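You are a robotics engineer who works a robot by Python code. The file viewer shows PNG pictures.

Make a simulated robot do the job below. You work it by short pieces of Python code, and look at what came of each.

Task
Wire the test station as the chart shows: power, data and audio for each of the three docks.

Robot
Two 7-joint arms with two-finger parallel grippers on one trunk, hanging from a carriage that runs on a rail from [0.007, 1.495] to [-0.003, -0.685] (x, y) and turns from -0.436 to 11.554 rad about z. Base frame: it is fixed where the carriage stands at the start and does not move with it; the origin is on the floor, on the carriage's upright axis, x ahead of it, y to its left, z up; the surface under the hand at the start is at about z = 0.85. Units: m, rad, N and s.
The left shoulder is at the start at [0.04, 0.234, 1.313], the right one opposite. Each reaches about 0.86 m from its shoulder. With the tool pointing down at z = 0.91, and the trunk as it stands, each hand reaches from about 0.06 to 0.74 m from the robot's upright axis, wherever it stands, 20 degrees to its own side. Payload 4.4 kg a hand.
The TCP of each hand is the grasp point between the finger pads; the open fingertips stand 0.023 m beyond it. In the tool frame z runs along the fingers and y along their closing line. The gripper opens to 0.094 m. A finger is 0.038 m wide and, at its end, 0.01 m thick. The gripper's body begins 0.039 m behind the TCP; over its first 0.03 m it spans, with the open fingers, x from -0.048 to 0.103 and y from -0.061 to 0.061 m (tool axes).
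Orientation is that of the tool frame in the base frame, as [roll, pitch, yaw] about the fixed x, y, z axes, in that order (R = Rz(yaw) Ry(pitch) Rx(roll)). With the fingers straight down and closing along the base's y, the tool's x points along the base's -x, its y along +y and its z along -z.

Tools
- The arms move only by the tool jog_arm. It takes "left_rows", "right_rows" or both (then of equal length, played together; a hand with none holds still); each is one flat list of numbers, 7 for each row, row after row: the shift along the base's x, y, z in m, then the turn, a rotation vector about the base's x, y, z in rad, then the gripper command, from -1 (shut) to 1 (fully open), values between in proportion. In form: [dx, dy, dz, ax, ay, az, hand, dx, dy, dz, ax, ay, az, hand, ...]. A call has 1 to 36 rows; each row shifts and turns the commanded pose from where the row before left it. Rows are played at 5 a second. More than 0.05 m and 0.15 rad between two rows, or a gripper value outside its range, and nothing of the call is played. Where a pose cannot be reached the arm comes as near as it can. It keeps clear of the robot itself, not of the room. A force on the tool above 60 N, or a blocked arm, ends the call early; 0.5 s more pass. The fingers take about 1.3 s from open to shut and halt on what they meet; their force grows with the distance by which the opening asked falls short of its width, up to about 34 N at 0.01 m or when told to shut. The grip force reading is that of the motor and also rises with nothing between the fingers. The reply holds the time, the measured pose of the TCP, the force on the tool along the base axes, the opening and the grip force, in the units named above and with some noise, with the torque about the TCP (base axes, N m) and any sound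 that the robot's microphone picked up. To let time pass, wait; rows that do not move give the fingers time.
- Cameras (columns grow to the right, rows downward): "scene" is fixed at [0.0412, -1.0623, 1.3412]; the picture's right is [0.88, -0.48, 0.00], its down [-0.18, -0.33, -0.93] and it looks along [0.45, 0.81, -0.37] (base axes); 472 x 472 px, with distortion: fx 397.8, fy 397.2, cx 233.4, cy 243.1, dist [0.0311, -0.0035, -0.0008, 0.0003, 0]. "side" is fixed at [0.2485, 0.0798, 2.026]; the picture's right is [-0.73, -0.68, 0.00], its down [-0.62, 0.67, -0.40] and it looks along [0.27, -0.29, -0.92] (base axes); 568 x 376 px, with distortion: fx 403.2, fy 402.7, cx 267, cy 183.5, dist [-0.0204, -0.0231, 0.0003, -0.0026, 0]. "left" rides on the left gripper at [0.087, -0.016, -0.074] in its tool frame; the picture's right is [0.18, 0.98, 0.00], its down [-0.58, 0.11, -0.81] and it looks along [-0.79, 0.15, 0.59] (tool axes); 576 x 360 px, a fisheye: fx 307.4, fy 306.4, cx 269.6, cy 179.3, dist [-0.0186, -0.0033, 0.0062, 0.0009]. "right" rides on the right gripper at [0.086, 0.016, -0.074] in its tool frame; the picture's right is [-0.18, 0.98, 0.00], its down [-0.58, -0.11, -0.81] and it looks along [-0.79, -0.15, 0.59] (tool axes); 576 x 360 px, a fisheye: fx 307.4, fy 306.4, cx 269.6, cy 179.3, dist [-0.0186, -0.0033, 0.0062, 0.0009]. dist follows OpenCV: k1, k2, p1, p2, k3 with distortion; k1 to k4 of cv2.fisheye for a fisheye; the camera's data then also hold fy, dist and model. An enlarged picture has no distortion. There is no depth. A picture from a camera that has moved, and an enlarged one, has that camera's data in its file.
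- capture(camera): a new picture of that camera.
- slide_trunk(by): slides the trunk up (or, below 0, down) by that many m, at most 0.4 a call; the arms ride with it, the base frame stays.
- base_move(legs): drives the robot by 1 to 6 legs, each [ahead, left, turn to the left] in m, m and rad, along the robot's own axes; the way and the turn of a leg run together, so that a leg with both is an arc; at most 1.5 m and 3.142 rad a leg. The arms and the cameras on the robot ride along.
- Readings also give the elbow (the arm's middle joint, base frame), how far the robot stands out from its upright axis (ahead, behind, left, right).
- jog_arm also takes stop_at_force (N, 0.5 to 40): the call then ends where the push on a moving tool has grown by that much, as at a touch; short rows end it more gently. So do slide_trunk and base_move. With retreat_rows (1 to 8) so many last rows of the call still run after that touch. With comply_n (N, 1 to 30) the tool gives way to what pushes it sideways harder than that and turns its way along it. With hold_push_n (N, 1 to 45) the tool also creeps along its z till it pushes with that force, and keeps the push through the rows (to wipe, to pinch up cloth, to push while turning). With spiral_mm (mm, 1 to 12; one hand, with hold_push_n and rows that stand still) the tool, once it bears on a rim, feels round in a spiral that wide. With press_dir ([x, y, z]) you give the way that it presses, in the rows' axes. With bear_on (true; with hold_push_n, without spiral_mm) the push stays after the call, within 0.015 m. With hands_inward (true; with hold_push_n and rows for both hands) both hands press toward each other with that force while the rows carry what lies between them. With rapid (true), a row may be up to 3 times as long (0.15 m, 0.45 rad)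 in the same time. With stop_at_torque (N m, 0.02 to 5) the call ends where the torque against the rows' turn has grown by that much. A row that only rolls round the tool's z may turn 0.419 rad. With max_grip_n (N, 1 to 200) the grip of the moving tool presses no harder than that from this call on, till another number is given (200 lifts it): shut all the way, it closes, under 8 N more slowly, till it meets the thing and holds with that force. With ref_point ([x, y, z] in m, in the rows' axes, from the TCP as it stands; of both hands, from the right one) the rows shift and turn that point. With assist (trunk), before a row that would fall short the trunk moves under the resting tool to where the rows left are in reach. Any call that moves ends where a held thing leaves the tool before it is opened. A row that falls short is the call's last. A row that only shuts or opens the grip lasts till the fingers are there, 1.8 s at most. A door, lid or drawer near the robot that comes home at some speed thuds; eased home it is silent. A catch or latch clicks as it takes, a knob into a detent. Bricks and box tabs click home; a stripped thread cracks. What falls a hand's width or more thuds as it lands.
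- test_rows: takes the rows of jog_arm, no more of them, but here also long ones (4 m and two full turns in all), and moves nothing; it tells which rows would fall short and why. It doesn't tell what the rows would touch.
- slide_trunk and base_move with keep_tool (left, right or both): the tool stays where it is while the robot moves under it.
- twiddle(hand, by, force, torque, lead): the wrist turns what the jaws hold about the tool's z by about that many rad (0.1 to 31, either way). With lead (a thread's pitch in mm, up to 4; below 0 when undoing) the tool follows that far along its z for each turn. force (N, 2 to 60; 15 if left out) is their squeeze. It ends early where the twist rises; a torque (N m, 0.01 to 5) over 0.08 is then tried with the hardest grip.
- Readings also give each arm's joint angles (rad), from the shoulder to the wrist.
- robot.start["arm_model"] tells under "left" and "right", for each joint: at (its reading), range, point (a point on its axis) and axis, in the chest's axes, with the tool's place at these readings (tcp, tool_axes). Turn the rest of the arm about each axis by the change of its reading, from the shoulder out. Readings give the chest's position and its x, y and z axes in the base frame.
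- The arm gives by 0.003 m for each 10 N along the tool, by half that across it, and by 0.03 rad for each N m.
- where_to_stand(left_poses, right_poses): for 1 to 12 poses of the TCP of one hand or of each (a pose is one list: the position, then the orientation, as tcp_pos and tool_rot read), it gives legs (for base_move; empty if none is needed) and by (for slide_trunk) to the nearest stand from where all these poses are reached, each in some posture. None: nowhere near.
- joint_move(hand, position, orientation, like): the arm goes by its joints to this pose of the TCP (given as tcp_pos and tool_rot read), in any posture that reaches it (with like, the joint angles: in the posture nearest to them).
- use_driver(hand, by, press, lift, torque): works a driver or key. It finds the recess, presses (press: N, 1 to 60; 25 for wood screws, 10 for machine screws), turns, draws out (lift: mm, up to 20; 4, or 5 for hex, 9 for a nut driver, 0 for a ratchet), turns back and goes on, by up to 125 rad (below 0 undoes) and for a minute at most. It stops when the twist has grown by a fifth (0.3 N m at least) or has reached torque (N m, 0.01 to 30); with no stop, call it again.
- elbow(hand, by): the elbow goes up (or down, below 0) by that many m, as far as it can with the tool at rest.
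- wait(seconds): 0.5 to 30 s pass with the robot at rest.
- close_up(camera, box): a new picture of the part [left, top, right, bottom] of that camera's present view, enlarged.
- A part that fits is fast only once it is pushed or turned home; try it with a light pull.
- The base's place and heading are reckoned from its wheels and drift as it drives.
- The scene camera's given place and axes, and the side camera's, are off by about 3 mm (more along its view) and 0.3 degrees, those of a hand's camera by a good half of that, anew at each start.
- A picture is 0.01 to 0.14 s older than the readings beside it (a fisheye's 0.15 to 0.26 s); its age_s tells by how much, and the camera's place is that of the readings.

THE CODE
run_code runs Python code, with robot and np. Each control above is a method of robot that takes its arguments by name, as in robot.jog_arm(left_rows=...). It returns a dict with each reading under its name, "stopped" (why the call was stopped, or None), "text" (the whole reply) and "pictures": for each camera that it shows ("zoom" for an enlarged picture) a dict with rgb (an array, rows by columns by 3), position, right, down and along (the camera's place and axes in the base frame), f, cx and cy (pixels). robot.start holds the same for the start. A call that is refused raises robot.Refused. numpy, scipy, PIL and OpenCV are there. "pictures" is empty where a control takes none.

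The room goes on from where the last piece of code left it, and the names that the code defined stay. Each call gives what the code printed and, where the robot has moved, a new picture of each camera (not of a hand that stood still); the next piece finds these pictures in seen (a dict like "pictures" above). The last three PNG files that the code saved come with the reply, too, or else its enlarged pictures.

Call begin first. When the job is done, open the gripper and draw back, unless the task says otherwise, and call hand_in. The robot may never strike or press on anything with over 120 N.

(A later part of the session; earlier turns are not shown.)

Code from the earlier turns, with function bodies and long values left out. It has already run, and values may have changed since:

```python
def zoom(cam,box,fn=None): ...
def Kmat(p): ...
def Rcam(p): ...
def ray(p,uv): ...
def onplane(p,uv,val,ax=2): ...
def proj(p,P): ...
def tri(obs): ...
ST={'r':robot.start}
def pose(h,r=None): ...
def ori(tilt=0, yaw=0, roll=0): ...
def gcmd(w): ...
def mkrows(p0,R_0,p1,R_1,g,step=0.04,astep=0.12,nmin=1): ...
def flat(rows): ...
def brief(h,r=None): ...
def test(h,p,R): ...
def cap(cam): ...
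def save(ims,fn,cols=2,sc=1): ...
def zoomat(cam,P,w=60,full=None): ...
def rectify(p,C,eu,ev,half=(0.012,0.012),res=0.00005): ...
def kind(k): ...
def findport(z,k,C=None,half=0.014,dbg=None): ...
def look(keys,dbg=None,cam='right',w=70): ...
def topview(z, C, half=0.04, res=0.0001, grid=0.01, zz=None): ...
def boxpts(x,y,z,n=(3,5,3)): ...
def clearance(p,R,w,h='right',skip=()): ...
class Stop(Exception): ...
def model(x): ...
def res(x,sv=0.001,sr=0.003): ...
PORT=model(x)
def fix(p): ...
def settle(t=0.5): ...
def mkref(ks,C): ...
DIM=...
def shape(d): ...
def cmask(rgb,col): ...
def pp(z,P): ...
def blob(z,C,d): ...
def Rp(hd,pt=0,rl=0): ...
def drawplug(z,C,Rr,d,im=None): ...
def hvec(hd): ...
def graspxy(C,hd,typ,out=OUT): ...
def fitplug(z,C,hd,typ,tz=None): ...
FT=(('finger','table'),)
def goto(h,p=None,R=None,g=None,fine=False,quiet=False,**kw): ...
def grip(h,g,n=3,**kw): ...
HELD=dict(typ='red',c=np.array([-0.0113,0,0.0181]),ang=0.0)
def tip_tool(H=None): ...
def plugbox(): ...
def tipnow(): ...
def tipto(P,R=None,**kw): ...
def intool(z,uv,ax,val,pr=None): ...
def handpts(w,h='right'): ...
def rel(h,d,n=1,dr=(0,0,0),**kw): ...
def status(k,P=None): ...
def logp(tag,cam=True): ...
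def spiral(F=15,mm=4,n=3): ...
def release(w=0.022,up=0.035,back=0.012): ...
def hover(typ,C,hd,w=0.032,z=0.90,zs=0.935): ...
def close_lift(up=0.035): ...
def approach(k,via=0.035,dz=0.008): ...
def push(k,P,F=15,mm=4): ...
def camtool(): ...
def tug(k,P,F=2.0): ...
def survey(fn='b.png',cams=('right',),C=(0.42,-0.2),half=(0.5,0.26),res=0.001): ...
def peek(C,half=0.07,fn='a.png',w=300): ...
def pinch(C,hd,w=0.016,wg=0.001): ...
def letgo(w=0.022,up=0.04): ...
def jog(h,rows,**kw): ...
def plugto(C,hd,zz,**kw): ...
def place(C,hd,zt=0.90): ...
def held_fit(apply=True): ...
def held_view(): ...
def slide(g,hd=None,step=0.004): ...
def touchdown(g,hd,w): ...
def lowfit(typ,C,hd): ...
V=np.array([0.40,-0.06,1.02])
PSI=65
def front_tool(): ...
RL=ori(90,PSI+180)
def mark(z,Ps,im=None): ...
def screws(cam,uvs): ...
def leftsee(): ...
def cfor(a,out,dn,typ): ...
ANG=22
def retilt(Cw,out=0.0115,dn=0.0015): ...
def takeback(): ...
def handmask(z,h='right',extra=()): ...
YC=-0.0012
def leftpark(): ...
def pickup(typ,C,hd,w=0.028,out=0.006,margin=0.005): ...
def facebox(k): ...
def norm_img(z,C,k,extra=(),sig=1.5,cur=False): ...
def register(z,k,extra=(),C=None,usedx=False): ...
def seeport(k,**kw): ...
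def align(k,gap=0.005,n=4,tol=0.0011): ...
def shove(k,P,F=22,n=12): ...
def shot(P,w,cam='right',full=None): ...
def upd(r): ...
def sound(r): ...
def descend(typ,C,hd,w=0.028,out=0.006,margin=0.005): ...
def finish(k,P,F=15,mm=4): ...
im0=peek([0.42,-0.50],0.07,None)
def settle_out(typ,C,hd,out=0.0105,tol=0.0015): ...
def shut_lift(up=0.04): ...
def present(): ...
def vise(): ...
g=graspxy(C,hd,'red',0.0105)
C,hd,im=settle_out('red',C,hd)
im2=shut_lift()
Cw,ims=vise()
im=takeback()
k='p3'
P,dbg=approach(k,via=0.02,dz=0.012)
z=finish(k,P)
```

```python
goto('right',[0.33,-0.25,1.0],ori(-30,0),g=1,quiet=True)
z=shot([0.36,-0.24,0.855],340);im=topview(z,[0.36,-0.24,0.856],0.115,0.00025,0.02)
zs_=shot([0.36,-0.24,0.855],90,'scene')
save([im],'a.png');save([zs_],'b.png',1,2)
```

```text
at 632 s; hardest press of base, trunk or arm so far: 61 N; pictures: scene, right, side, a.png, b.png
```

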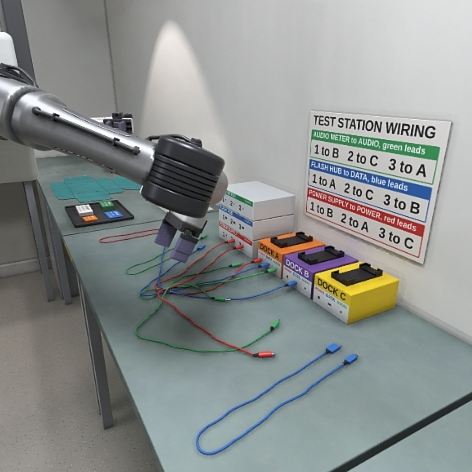

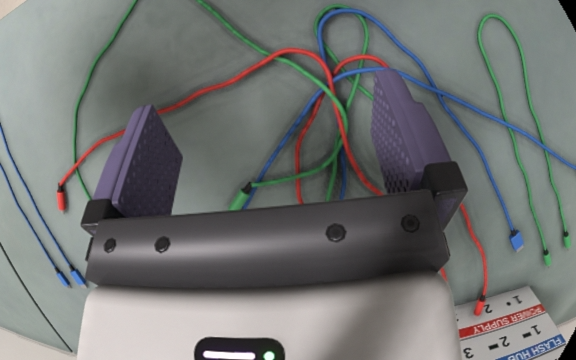

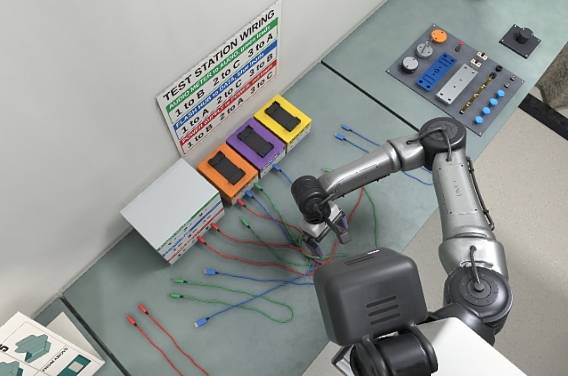

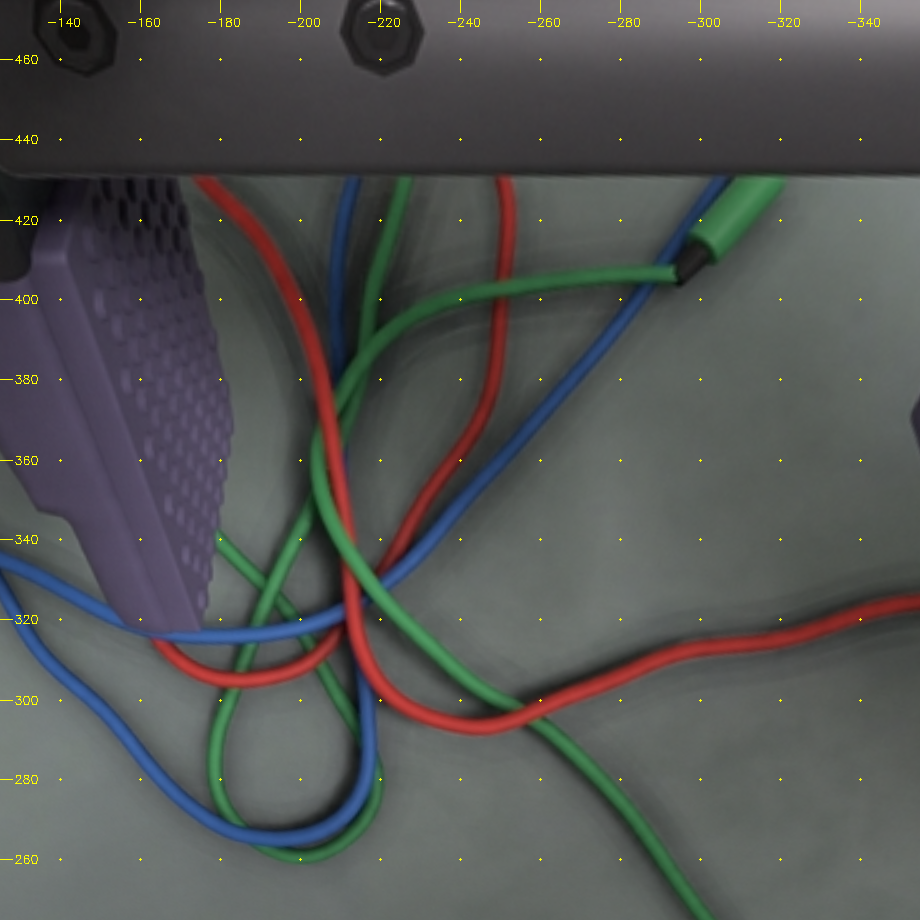

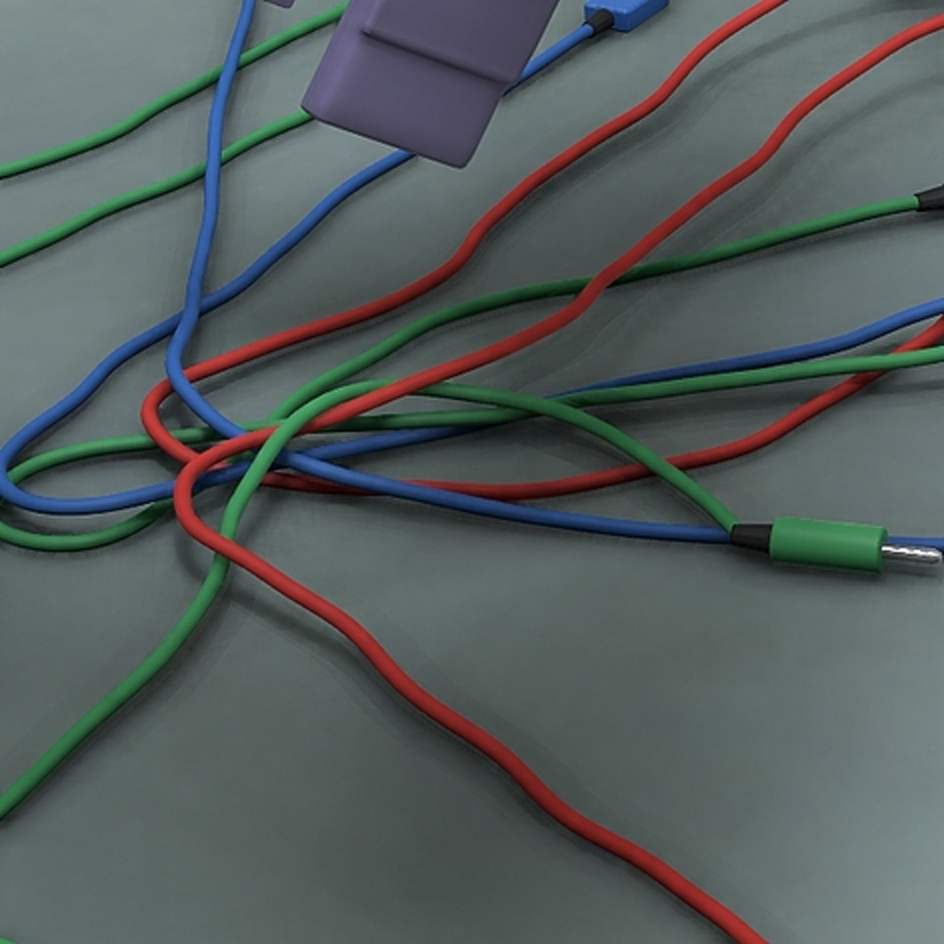

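```python
print(test('right',[0.25,-0.30,0.90],ori(0,35)))
goto('right',[0.25,-0.30,0.95],ori(0,35),g=gcmd(0.06),quiet=True)
goto('right',[0.235,-0.31,0.91],ori(0,35),quiet=True)
peek([0.26,-0.295],0.05);
```

```text
every row is in reach
at 636 s; hardest press of base, trunk or arm so far: 61 N; pictures: scene, right, side, a.png
```

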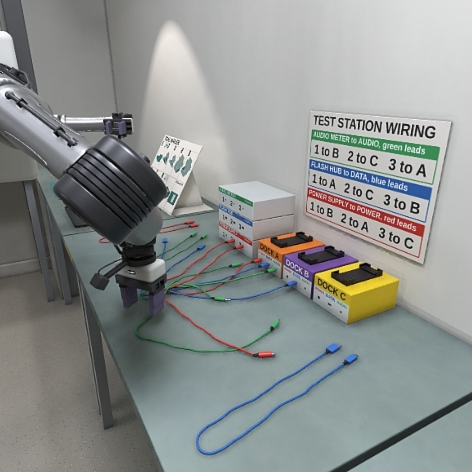

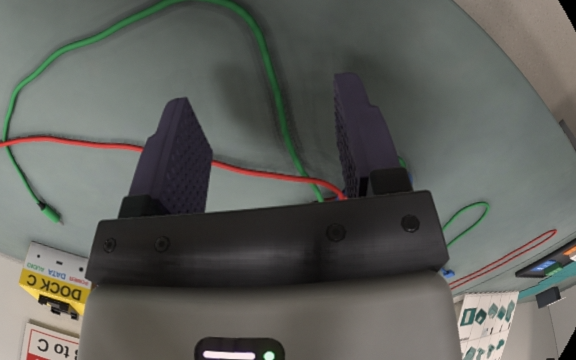

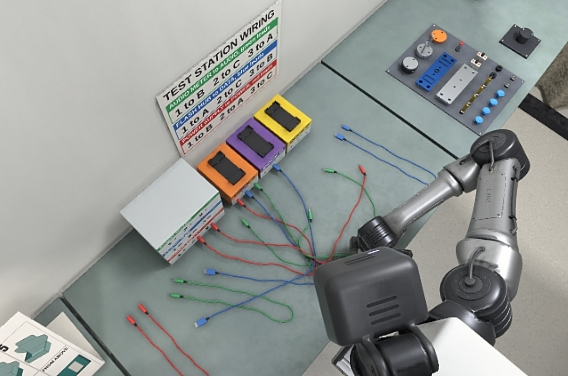

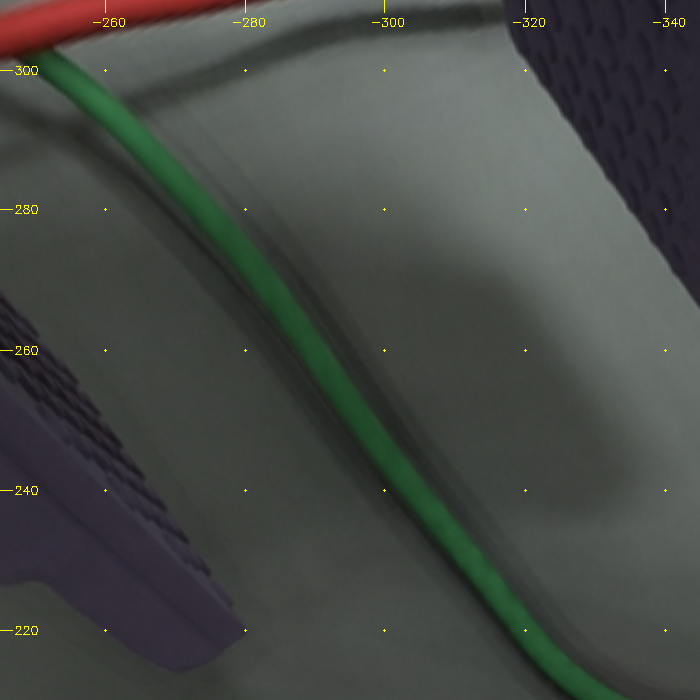

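```python
pinch([0.245,-0.300],35,w=0.022)
goto('right',[0.245,-0.300,0.882],skip=FT,quiet=True)
r=goto('right',[0.21,-0.43,0.885],ori(0,40),skip=FT,step=0.006,ok=True,stop_at_force=4)
zs_=shot([0.31,-0.27,0.855],130,'scene');zt=shot([0.33,-0.27,0.855],130,'side')
save([zs_,zt],'a.png',2,1.4)
```

```text
right t=640.9 [ 0.2433 -0.2986  0.8725] tilt/roll/yaw [-0.2 -0.  35. ] F [0.0, 0.4, 1.0] w 0.0218 g 0.0 
right t=643.2 [ 0.2433 -0.2986  0.8725] tilt/roll/yaw [-0.2 -0.  35. ] F [-0.2, 0.5, -0.4] w 0.0034 g 34.2 
right t=651.1 [ 0.2091 -0.4292  0.8858] tilt/roll/yaw [ 0.2 -0.  40.3] F [0.7, 0.0, 0.2] w 0.0034 g 33.7
at 653 s; hardest press of base, trunk or arm so far: 61 N; pictures: scene, right, side, a.png
```

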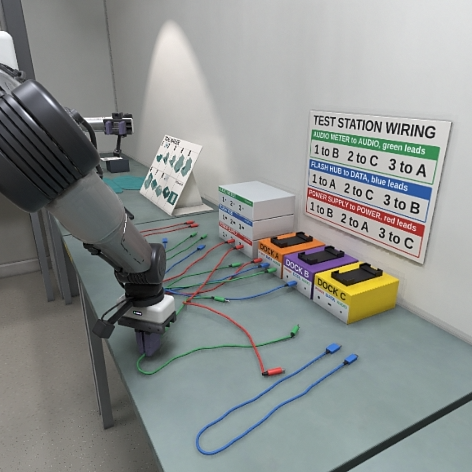

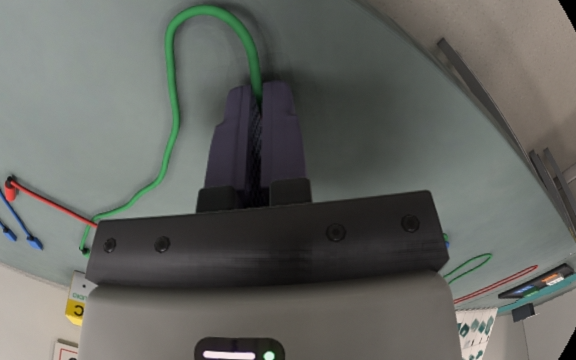

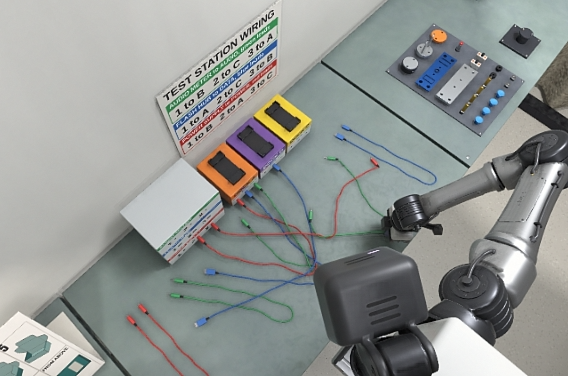

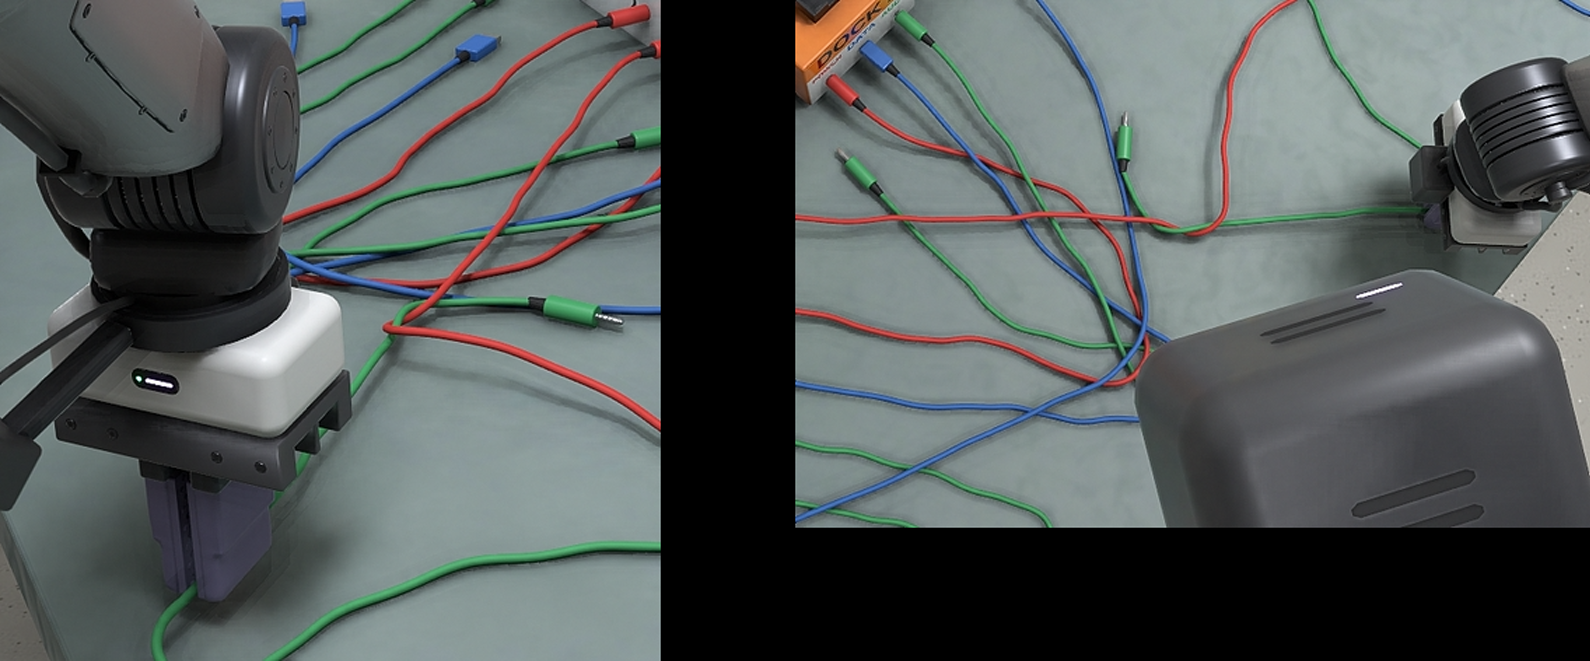

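```python
r=goto('right',[0.175,-0.57,0.90],ori(0,40),skip=FT,step=0.006,ok=True,stop_at_force=4)
zt=shot([0.33,-0.36,0.855],150,'side')
save([zt],'a.png',2,1.6)
```

```text
right t=662.6 [ 0.1749 -0.5679  0.902 ] tilt/roll/yaw [ 0.2 -0.  40.4] F [0.6, -0.6, 0.0] w 0.0034 g 34.0
at 663 s; hardest press of base, trunk or arm so far: 61 N; pictures: scene, right, side, a.png
```

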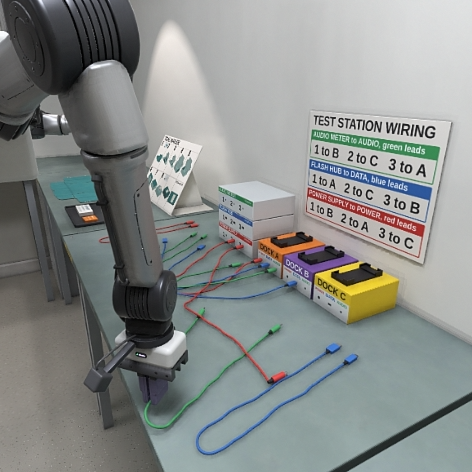

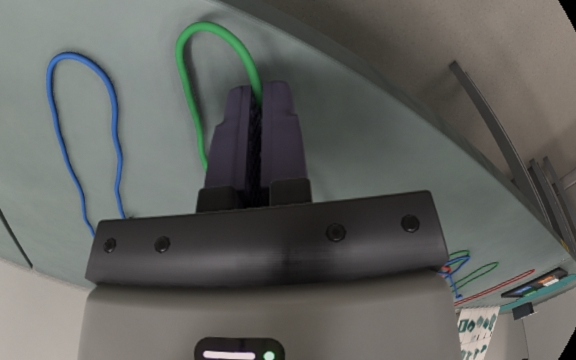

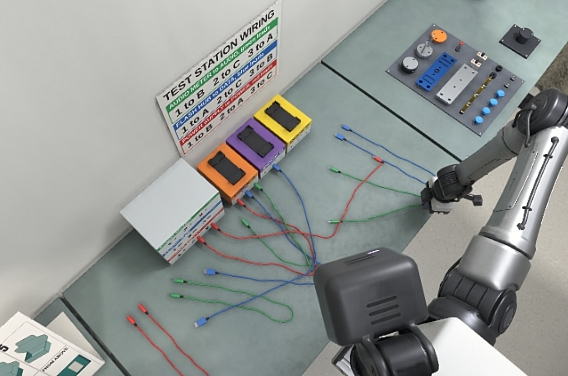

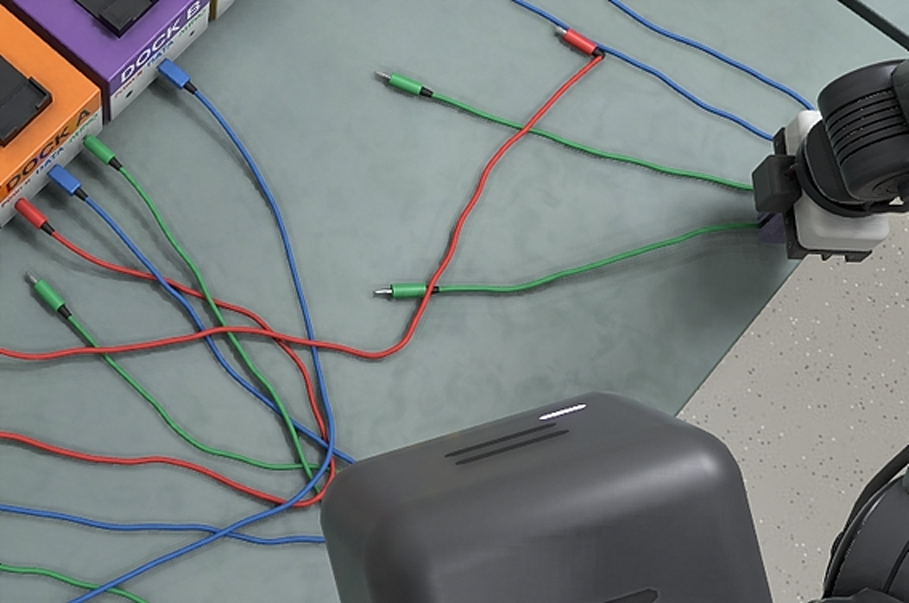

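```python
goto('right',[0.18,-0.565,0.877],ori(0,40),skip=FT,step=0.01,quiet=True)
letgo()
goto('right',[0.38,-0.585,0.96],ori(-10,10),g=1,quiet=True)
im0=peek([0.42,-0.59],0.07,None);save([im0],'a.png')
```

```text
Traceback (most recent call last):
  File "code71", line 4, in <module>
    goto('right',[0.38,-0.585,0.96],ori(-10,10),g=1,quiet=True)
    ~~~~^^^^^^^^^^^^^^^^^^^^^^^^^^^^^^^^^^^^^^^^^^^^^^^^^^^^^^^
  File "code18", line 4, in goto
    r=_goto(h,p,R,g,quiet=True,**kw)
  File "code12", line 34, in goto
    r=jog(h,mkrows(p0,R_0,p,R,G[h],step,astep),**kw)
  File "code35", line 7, in jog
    if 'every row is in reach' not in t: raise Stop('reach: '+t)
                                         ^^^^^^^^^^^^^^^^^^^^^^^
Stop: reach: right hand would fall short: row 6 (row 6: joint 1, 2, 5 at its end (1 is at the shoulder); short by 0.024 m and 0.07 rad; another posture of the arm reaches the last pose; with assist the robot looks for a place from which the rows are in reach)
at 667 s; hardest press of base, trunk or arm so far: 61 N; pictures: scene, right, side
```

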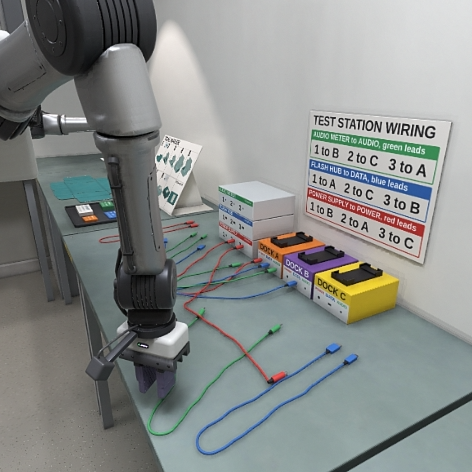

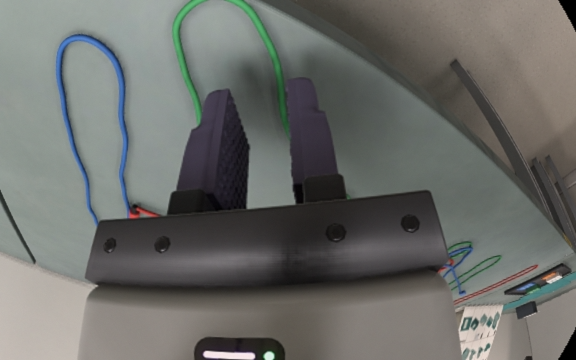

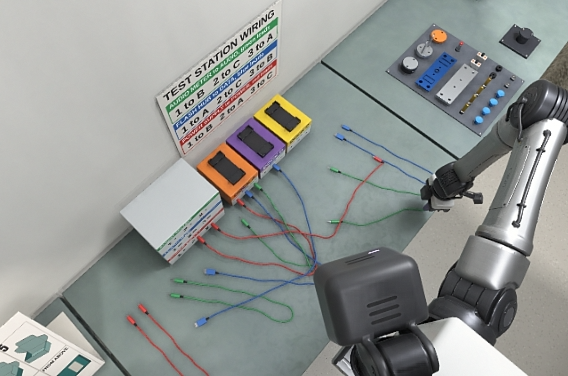

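```python
print(ST['r']['right_joint angles'],ST['r']['right_elbow'])
goto('right',[0.28,-0.45,1.02],ori(0,15))
print(ST['r']['right_joint angles'],ST['r']['right_elbow'])
r=upd(robot.elbow(hand='right',by=-0.15));settle()
print(r['stopped'],ST['r']['right_joint angles'],ST['r']['right_elbow'])
print(test('right',[0.38,-0.585,0.96],ori(-10,10)))
```

```text
[-0.668, 1.991, -0.728, 2.012, -2.314, 0.175, -2.768] [0.1444, -0.5846, 1.4015]
right t=669.1 [ 0.2782 -0.4484  1.0192] tilt/roll/yaw [ 0.3  0.2 15.1] F [0.1, -0.1, -1.1] w 0.0937 g 0.0 
[-0.581, 2.274, -0.429, 2.307, -1.887, 0.372, -2.386] [0.1927, -0.5279, 1.4887]
None [0.468, 1.719, -1.028, 2.304, -1.861, 1.066, -2.704] [0.0435, -0.6088, 1.3443]
right hand would fall short: row 2 (row 2: joint 7 at its end (1 is at the shoulder); short by 0.057 m and 0.07 rad; another posture of the arm reaches the last pose; with assist the robot looks for a place from which the rows are in reach)
at 672 s; hardest press of base, trunk or arm so far: 61 N; pictures: scene, right, side
```

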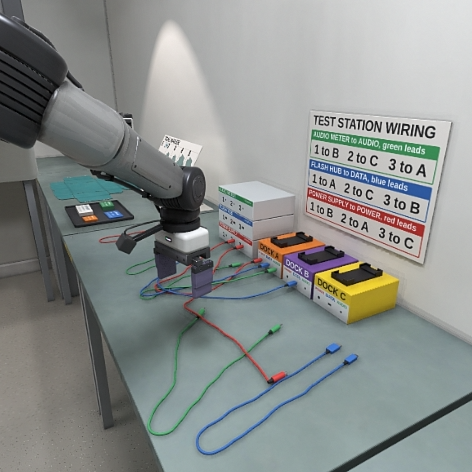

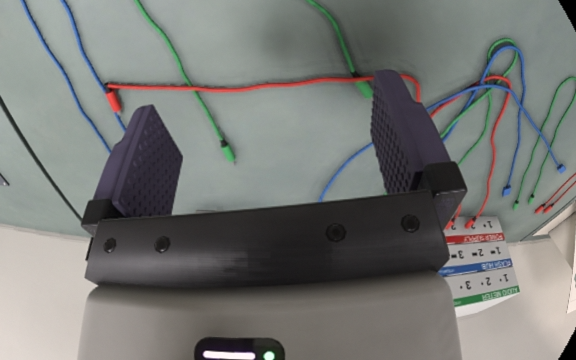

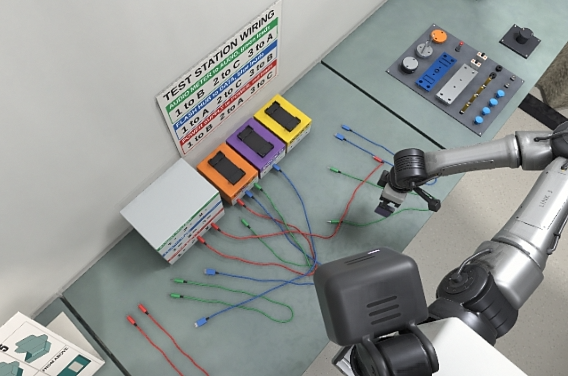

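```python
goto('right',[0.385,-0.585,0.96],ori(-10,-15),g=1)
print(ST['r']['right_joint angles'],ST['r']['right_elbow'])
im0=peek([0.41,-0.58],0.07,None);save([im0],'a.png')
for hd in (0,10,15): print(hd,test('right',[0.40,-0.60,0.875],ori(0,hd))[:110],'|',test('right',[0.525,-0.63,0.875],ori(0,hd))[:110])
```

```text
right t=674.1 [ 0.3879 -0.5843  0.9635] tilt/roll/yaw [-10.3   0.  -15.1] F [-1.0, -1.2, -0.2] w 0.0937 g 0.1 
[0.613, 1.381, -0.981, 1.515, -1.648, 1.374, -2.786] [0.1097, -0.5969, 1.2419]
0 right hand would fall short: row 2 (row 2: joint 7 at its end (1 is at the shoulder); short by 0.019 m and 0.0 | right hand would fall short: row 1, 2 (row 1: joint 7 at its end (1 is at the shoulder); short by 0.008 m and 
10 right hand would fall short: row 2 (row 2: joint 7 at its end (1 is at the shoulder); short by 0.045 m and 0.2 | right hand would fall short: row 1, 2 (row 1: joint 7 at its end (1 is at the shoulder); short by 0.026 m and 
15 right hand would fall short: row 1, 2 (row 1: joint 7 at its end (1 is at the shoulder); short by 0.006 m and  | right hand would fall short: row 1, 2 (row 1: joint 7 at its end (1 is at the shoulder); short by 0.03 m and 0
at 674 s; hardest press of base, trunk or arm so far: 61 N; pictures: scene, right, side, a.png
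```

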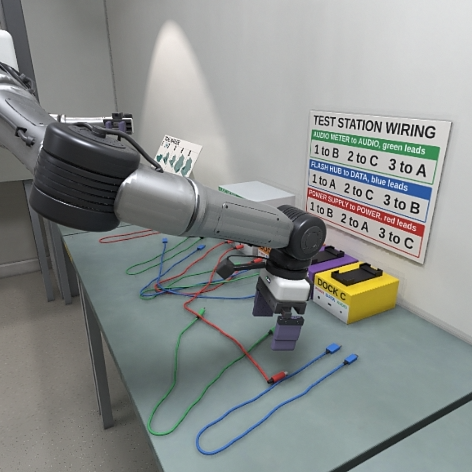

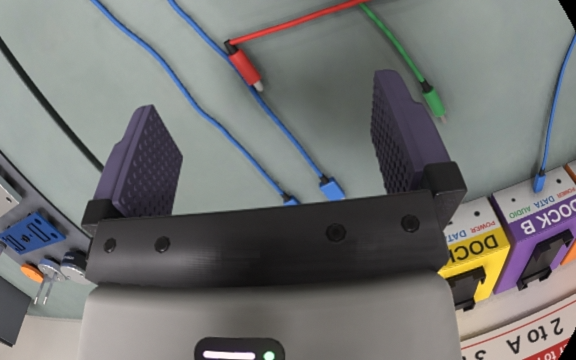

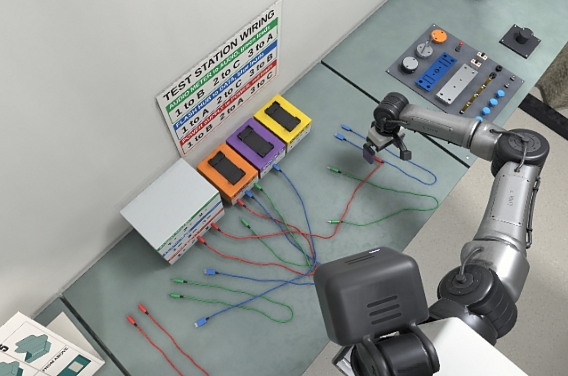

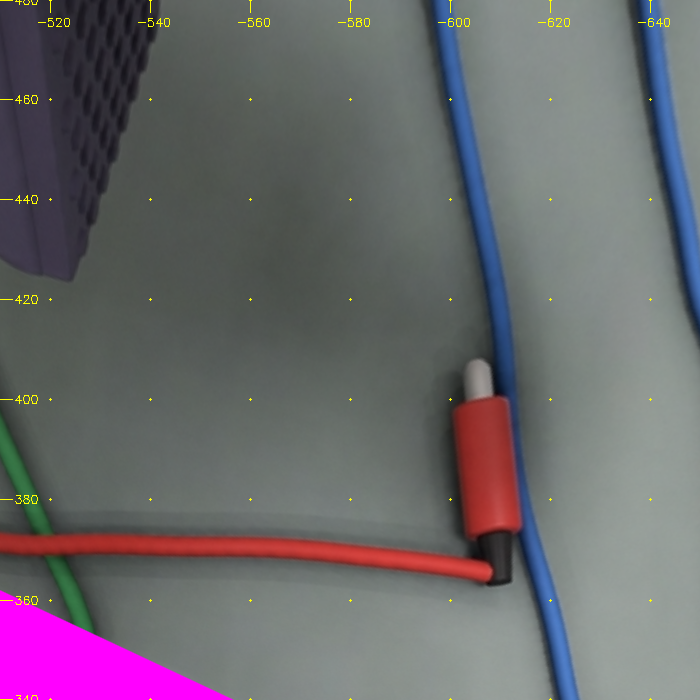

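```python
goto('right',[0.36,-0.42,1.16],ori(0,-10))
q=np.array(ST['r']['right_joint angles']);print(q)
like=q.copy();like[4]+=np.pi;like[5]*=-1;like[6]+=np.pi;print(like)
try:
    r=upd(robot.joint_move(hand='right',position=[0.36,-0.42,1.16],orientation=list(ori(0,-10).as_euler('xyz')),like=[float(v) for v in like]));settle()
    print(r['stopped'],ST['r']['right_joint angles'],ST['r']['right_elbow']);brief('right')
except robot.Refused as e: print('refused',e)
for p_,R_ in [([0.40,-0.60,0.875],ori(0,15)),([0.525,-0.63,0.875],ori(0,15)),([0.59,-0.516,0.89],ori(0,0)),([0.38,-0.09,1.035],ori(22,65)),([0.58,0.025,0.885],ori(22,0)),([0.37,-0.565,0.875],ori(0,-90)),([0.57,0.213,0.875],ori(0,0))]:
    print(p_,test('right',p_,R_)[:150])
```

```text
right t=676.4 [ 0.3554 -0.4211  1.1577] tilt/roll/yaw [ -0.   -0.1 -10. ] F [0.2, -1.4, 0.0] w 0.0937 g 0.1 
[ 0.806  1.518 -0.757  2.231 -1.571  1.635 -2.267]
[ 0.806   1.518  -0.757   2.231   1.5706 -1.635   0.8746]
None [0.75, 1.492, -0.682, 2.222, 1.564, -1.663, 0.88] [0.0944, -0.6022, 1.2945]
right t=682.0 [ 0.3595 -0.4202  1.1603] tilt/roll/yaw [  0.1  -0.3 -10.1] F [0.7, -0.1, 0.4] w 0.0937 g 0.0 
[0.4, -0.6, 0.875] every row is in reach
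[0.525, -0.63, 0.875] every row is in reach
[0.59, -0.516, 0.89] every row is in reach
[0.38, -0.09, 1.035] every row is in reach
[0.58, 0.025, 0.885] every row is in reach
[0.37, -0.565, 0.875] every row is in reach
[0.57, 0.213, 0.875] right hand would fall short: row 8 (row 8: joint 2 at its end (1 is at the shoulder); short by 0.052 m and 0.017 rad; no clear posture reaches the las
at 682 s; hardest press of base, trunk or arm so far: 61 N; pictures: scene, right, side
```

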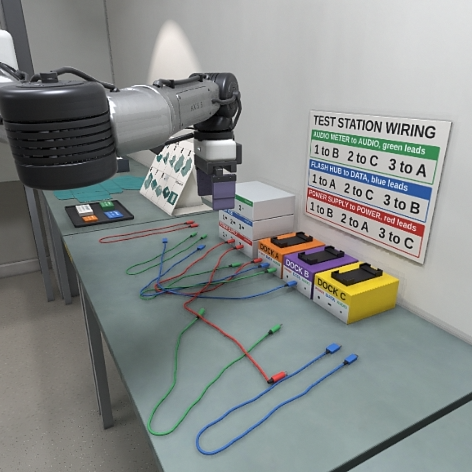

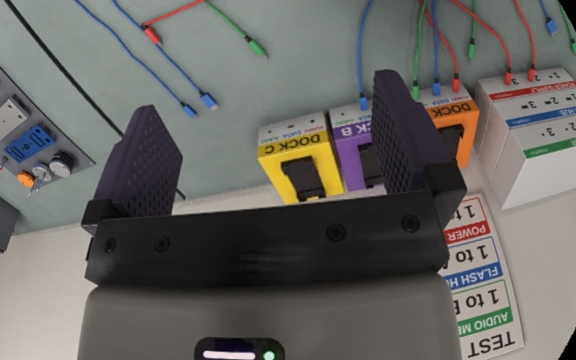

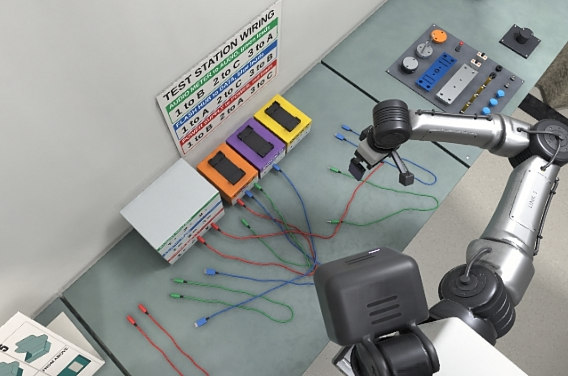

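```python
goto('right',[0.37,-0.565,0.96],ori(0,-92),g=gcmd(0.03),quiet=True)
pinch([0.3700,-0.566],-93,w=0.02)
goto('right',[0.37,-0.566,0.884],skip=FT,quiet=True)
goto('right',[0.405,-0.52,0.886],ori(0,-80),skip=FT,step=0.008,quiet=True)
goto('right',[0.435,-0.498,0.882],ori(0,-70),skip=FT,step=0.008)
letgo()
goto('right',[0.435,-0.53,0.94],ori(-10,-70),g=gcmd(0.08),quiet=True)
peek([0.44,-0.55],0.07);
```

```text
right t=690.4 [ 0.3695 -0.567   0.873 ] tilt/roll/yaw [  0.2  -0.1 -93. ] F [-0.1, 0.3, 3.4] w 0.0193 g 0.1 
right t=692.5 [ 0.3698 -0.5675  0.8729] tilt/roll/yaw [  0.2  -0.  -93.1] F [-0.2, -0.2, 2.6] w 0.003 g 33.6 
right t=698.7 [ 0.4363 -0.5003  0.8809] tilt/roll/yaw [  0.6   0.  -70. ] F [0.3, -0.6, 0.7] w 0.003 g 34.1
at 703 s; hardest press of base, trunk or arm so far: 61 N; pictures: scene, right, side, a.png
```

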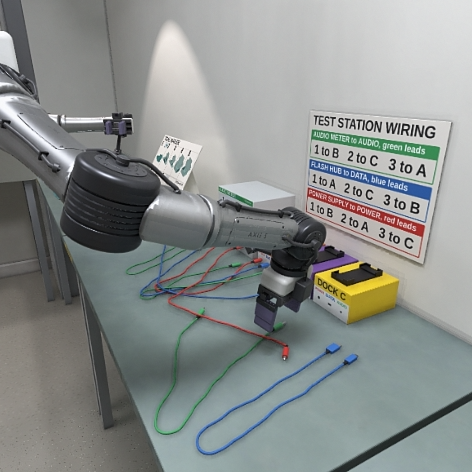

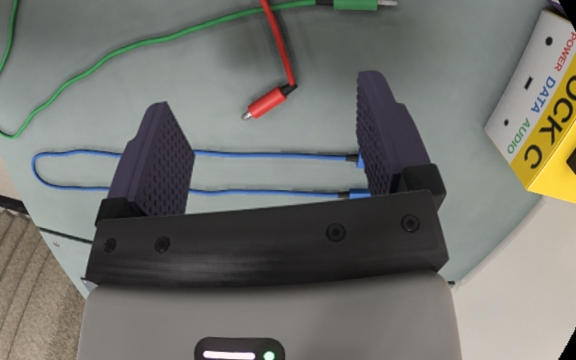

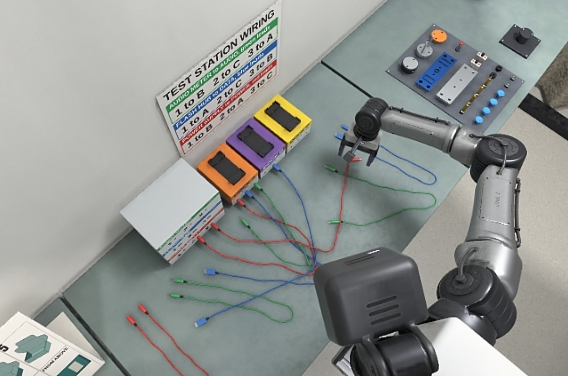

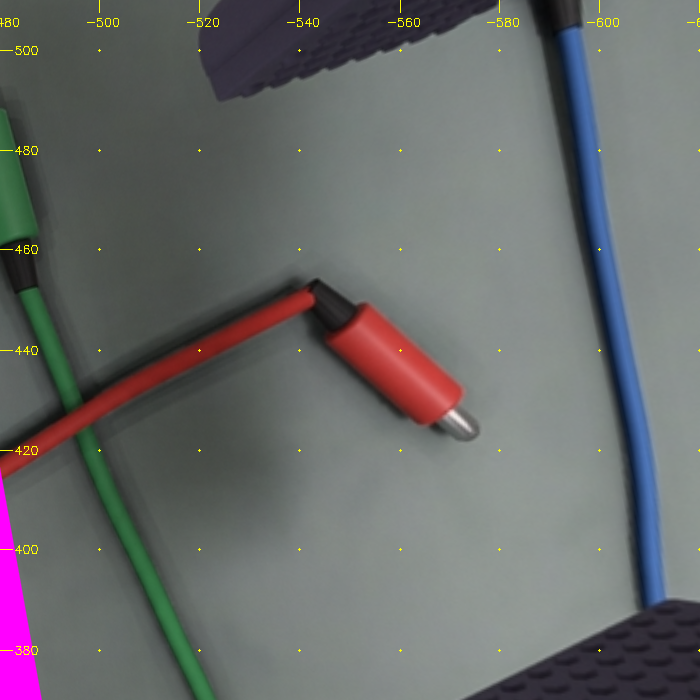

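```python
print(ST['r']['right_joint angles'])
C=np.array([0.4375,-0.559,0.856]);hd=-133
g=graspxy(C,hd,'red',-0.009)
print(test('right',[g[0],g[1],0.876],ori(0,hd)))
goto('right',[g[0],g[1],0.91],ori(0,hd),g=gcmd(0.034),quiet=True)
z=shot(C,130);C,hd,rms,im=fitplug(z,C,hd,'red');print(C,hd,rms)
g=graspxy(C,hd,'red',-0.009)
touchdown(g,hd,0.024)
C,hd,im=lowfit('red',C,hd)
grip('right',-1,6);settle();brief('right')
J=C-hvec(hd)*0.0225
for h2 in (hd+28,hd+56,hd+84):
    Cn=J+hvec(h2)*0.0225+hvec(-66)*0.01
    plugto(Cn,h2,0.859,skip=FT,quiet=True,astep=0.08)
plugto(Cn,h2,0.857,skip=FT,quiet=True)
letgo()
C,hd,im2=hover('red',Cn,h2,w=0.05,z=0.91)
save([im,peek(C,0.05,None)],'a.png')
```

```text
[0.625, 1.258, -0.939, 1.48, 1.525, -1.302, 1.337]
every row is in reach
[ 0.4361 -0.5568  0.8558] -131.9825602767053 0.14058815031250818
right t=714.1 [ 0.4343 -0.558   0.8732] tilt/roll/yaw [   0.1    0.  -132. ] F [-0.4, -0.2, 1.6] w 0.0233 g 0.2 
  down: tool [ 7.  -0.6 17.7] out -13.5 hd -132.4 rms 0.06
right t=716.3 [ 0.4343 -0.558   0.8734] tilt/roll/yaw [   0.1    0.  -132. ] F [0.7, -0.4, 0.7] w 0.0094 g 34.1 
plug [ 0.473  -0.5673  0.8558] -52.3 rms 0.09
at 729 s; hardest press of base, trunk or arm so far: 61 N; pictures: scene, right, side, a.png
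```

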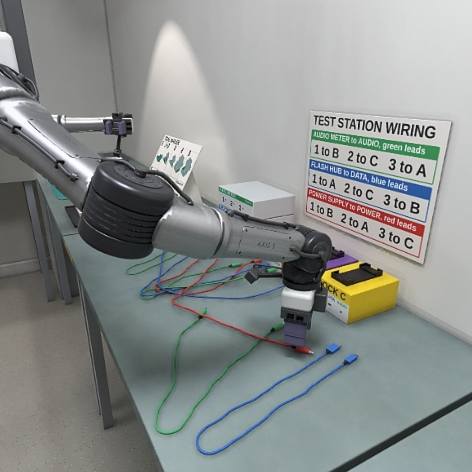

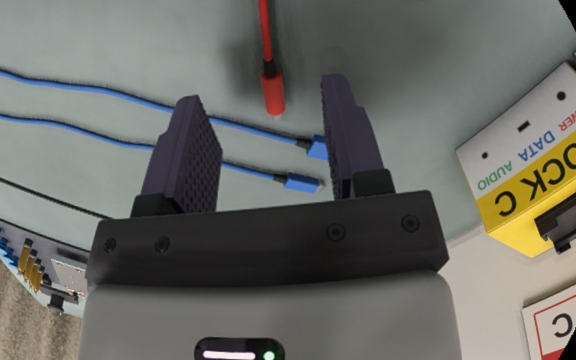

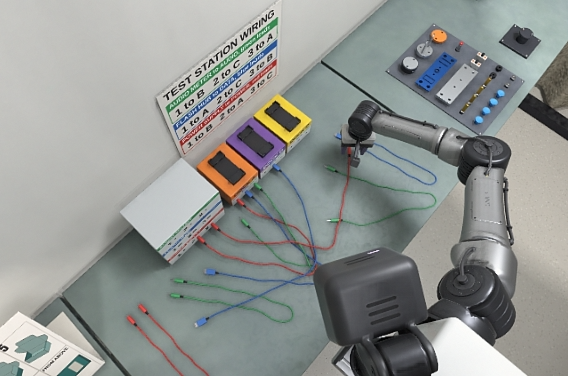

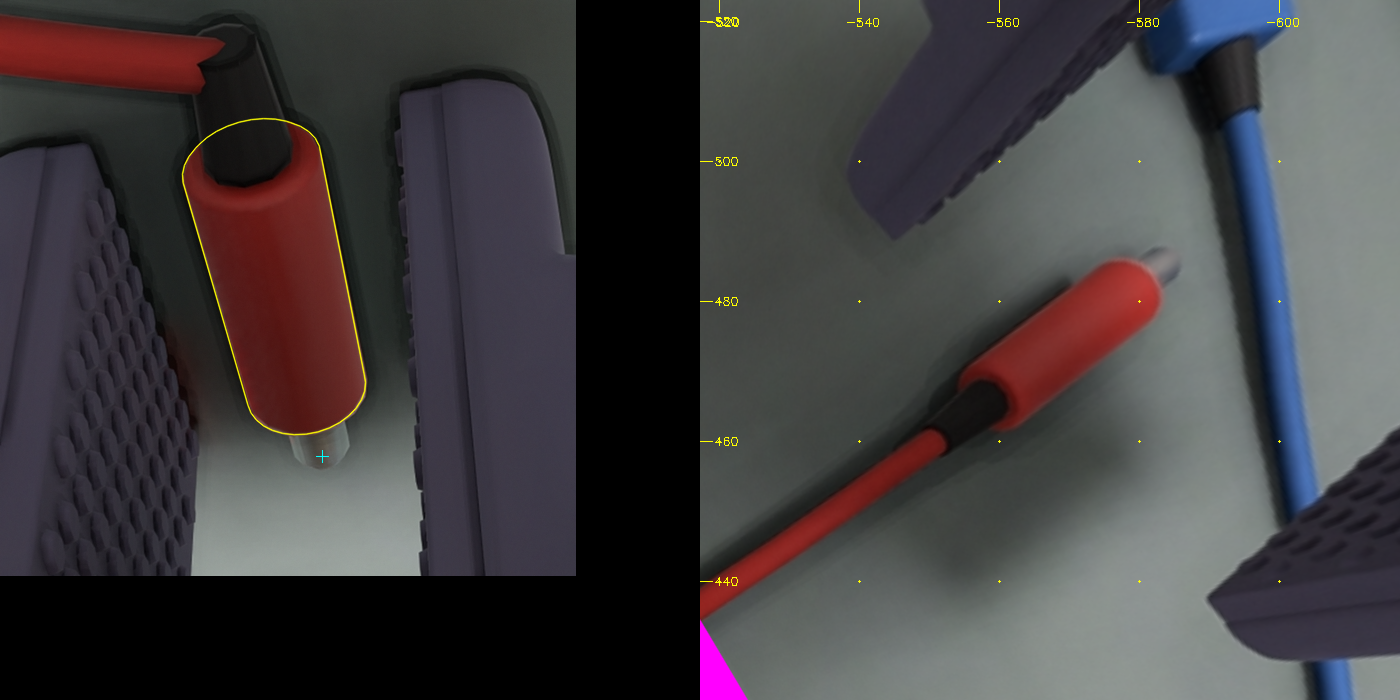

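```python
ims=pickup('red',C,hd,w=0.024,out=0.008)
k='Cp'
tipto([0.55,-0.47,0.94],ori(0,-15),step=0.025,quiet=True)
P,dbg=approach(k,via=0.025,dz=0.02)
save(ims,'a.png')
z=finish(k,P)
if z is not None:
    goto('right',[0.42,-0.28,1.14],ori(-25,0),g=1,quiet=True);save([ims[1],z],'a.png');survey('c.png',cams=('scene',),half=(0.5,0.3),C=(0.38,-0.2))
```

```text
low: tool [-10.4  -2.3  22.9] out 3.9 hd -52.0 rms 0.16
  low: tool [-16.    0.5  26.2] out 9.5 hd -52.0 rms 0.17
right t=734.6 [ 0.4607 -0.5525  0.8731] tilt/roll/yaw [  0.2   0.3 -52.5] F [-2.1, 0.8, 4.9] w 0.0239 g 0.7 
  down: tool [-15.    0.6  17.8] out 8.5 hd -51.9 rms 0.18
right t=738.6 [ 0.4596 -0.5536  0.9059] tilt/roll/yaw [ -0.    0.3 -52.5] F [-0.1, -0.6, 0.1] w 0.0094 g 33.7 
  held dz 0.2 mm
  port Cp shift [-0.   0.6 -1. ] port-tip mm [ 7.5  0.9 -3.3] {'ny': 3520, 'nz': 6660, 'cy': 0.98, 'cz': 0.97} 
  port Cp shift [ 0.   1.2 -0.1] port-tip mm [2.8 0.6 0.2] {'ny': 3447, 'nz': 6786, 'cy': 0.97, 'cz': 0.97} 
  port Cp shift [0.  1.  0.8] port-tip mm [ 6.7  0.2 -1.5] {'ny': 3405, 'nz': 6572, 'cy': 0.98, 'cz': 0.97} 
  port Cp shift [ 0.   2.1 -0. ] port-tip mm [3.6 0.5 1.6] {'ny': 3327, 'nz': 6759, 'cy': 0.96, 'cz': 0.96} 
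   !! 752.9 heard: snap
   >> the right tool went since the first touch: [0.0092, -0.0002, 0.0025]
   stopped in row 3 (right hand): it sank and bears again, or is held from two sides; the commanded pose is now the measured one
  tip-port mm [ 8.4 -0.6 -0.7] F [-5.4, 0.0, 0.6] T [-0.01, 0.06, 0.02] w 0.0094
  port Cp shift [-0.1  0.8 -1.9] port-tip mm [-6.6 -0.9 -1.4] {'ny': 7850, 'nz': 10381, 'cy': 0.96, 'cz': 0.96}
at 763 s; hardest press of base, trunk or arm so far: 61 N; pictures: scene, right, side, a.png, c.png
```

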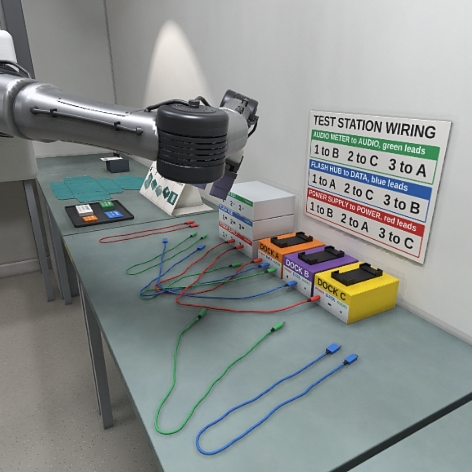

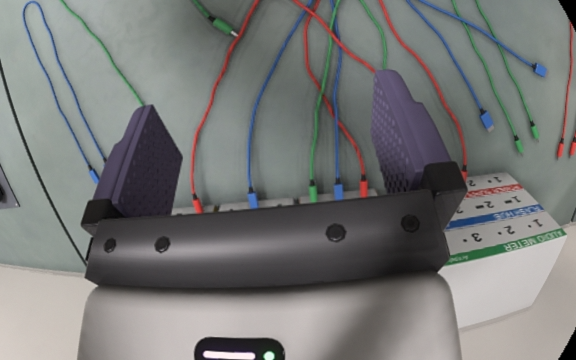

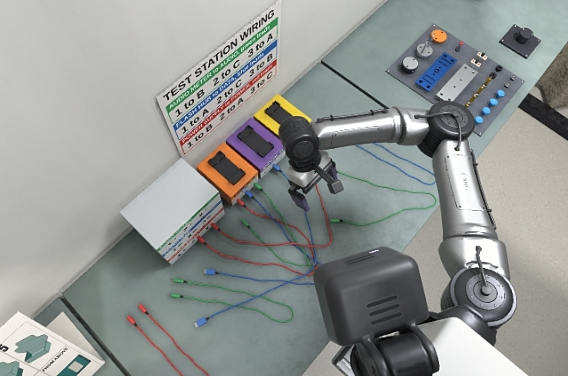

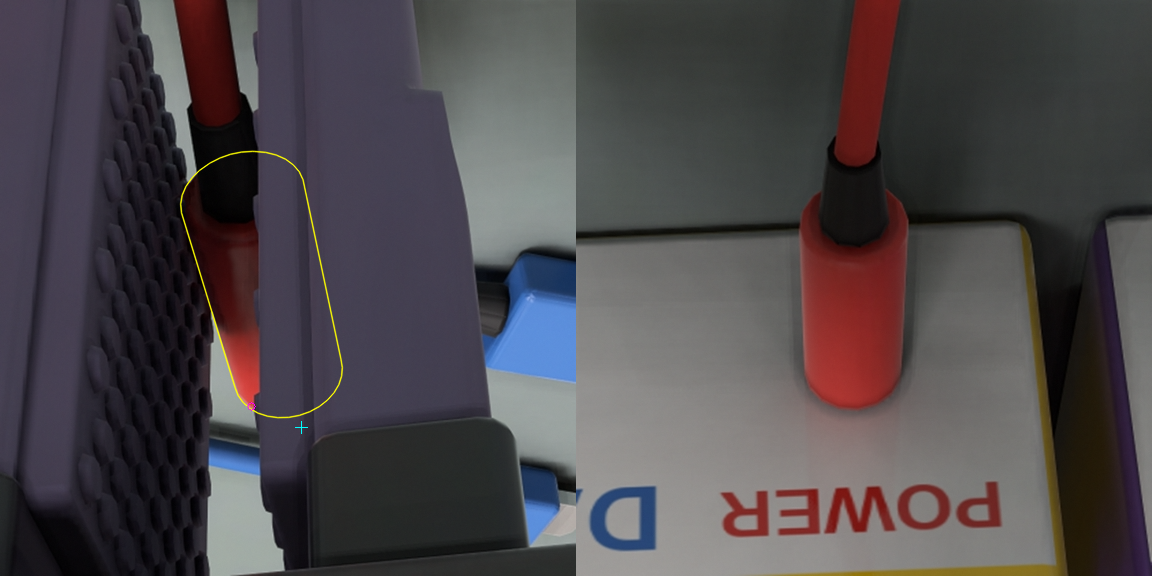

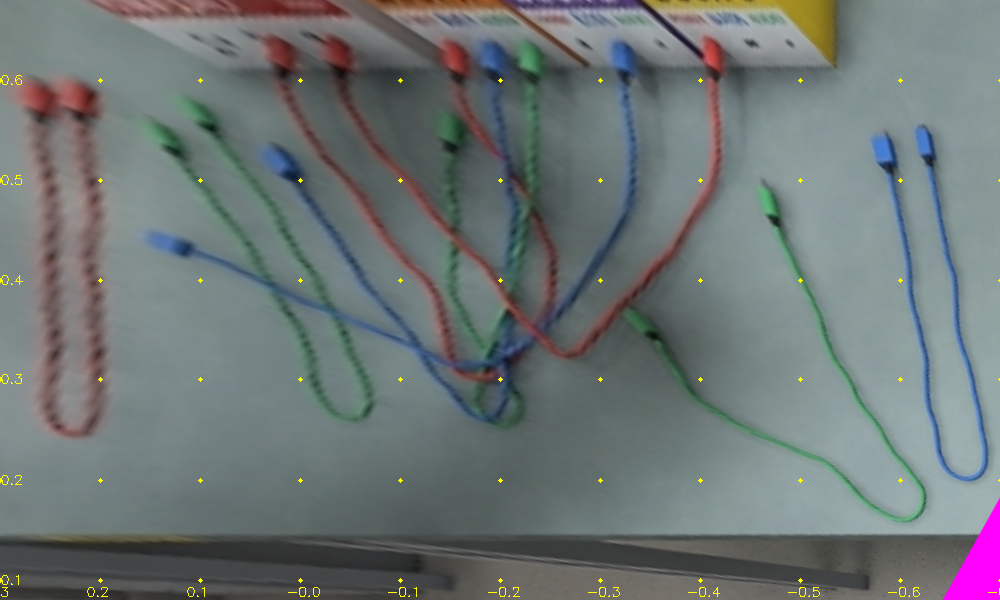

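```python
def align(k,gap=0.005,n=4,tol=0.0011):
    bias=np.array([0,0.0003,0.001 if HELD['ang']==0 else 0.0003])
    for i in range(n):
        P,dbg=seeport(k); e=P+bias+[-gap,0,0]-tipnow()
        if np.abs(e[1:]).max()<tol and abs(e[0])<0.0022: break
        if i<n-1:
            e[1:]*=0.75;e=np.clip(e,-0.006,0.006)
            rel('right',e,2);settle(0.8)
    return P,dbg
goto('right',[0.42,0.0,1.02],ori(0,40),quiet=True)
C,hd,im=hover('A',[0.44,0.13],72,w=0.05)
im0=peek(C,0.05,None)
save([im,im0],'a.png')
```

```text
plug [0.4418 0.1301 0.8545] 71.7 rms 0.13
at 769 s; hardest press of base, trunk or arm so far: 61 N; pictures: scene, right, side, a.png
```

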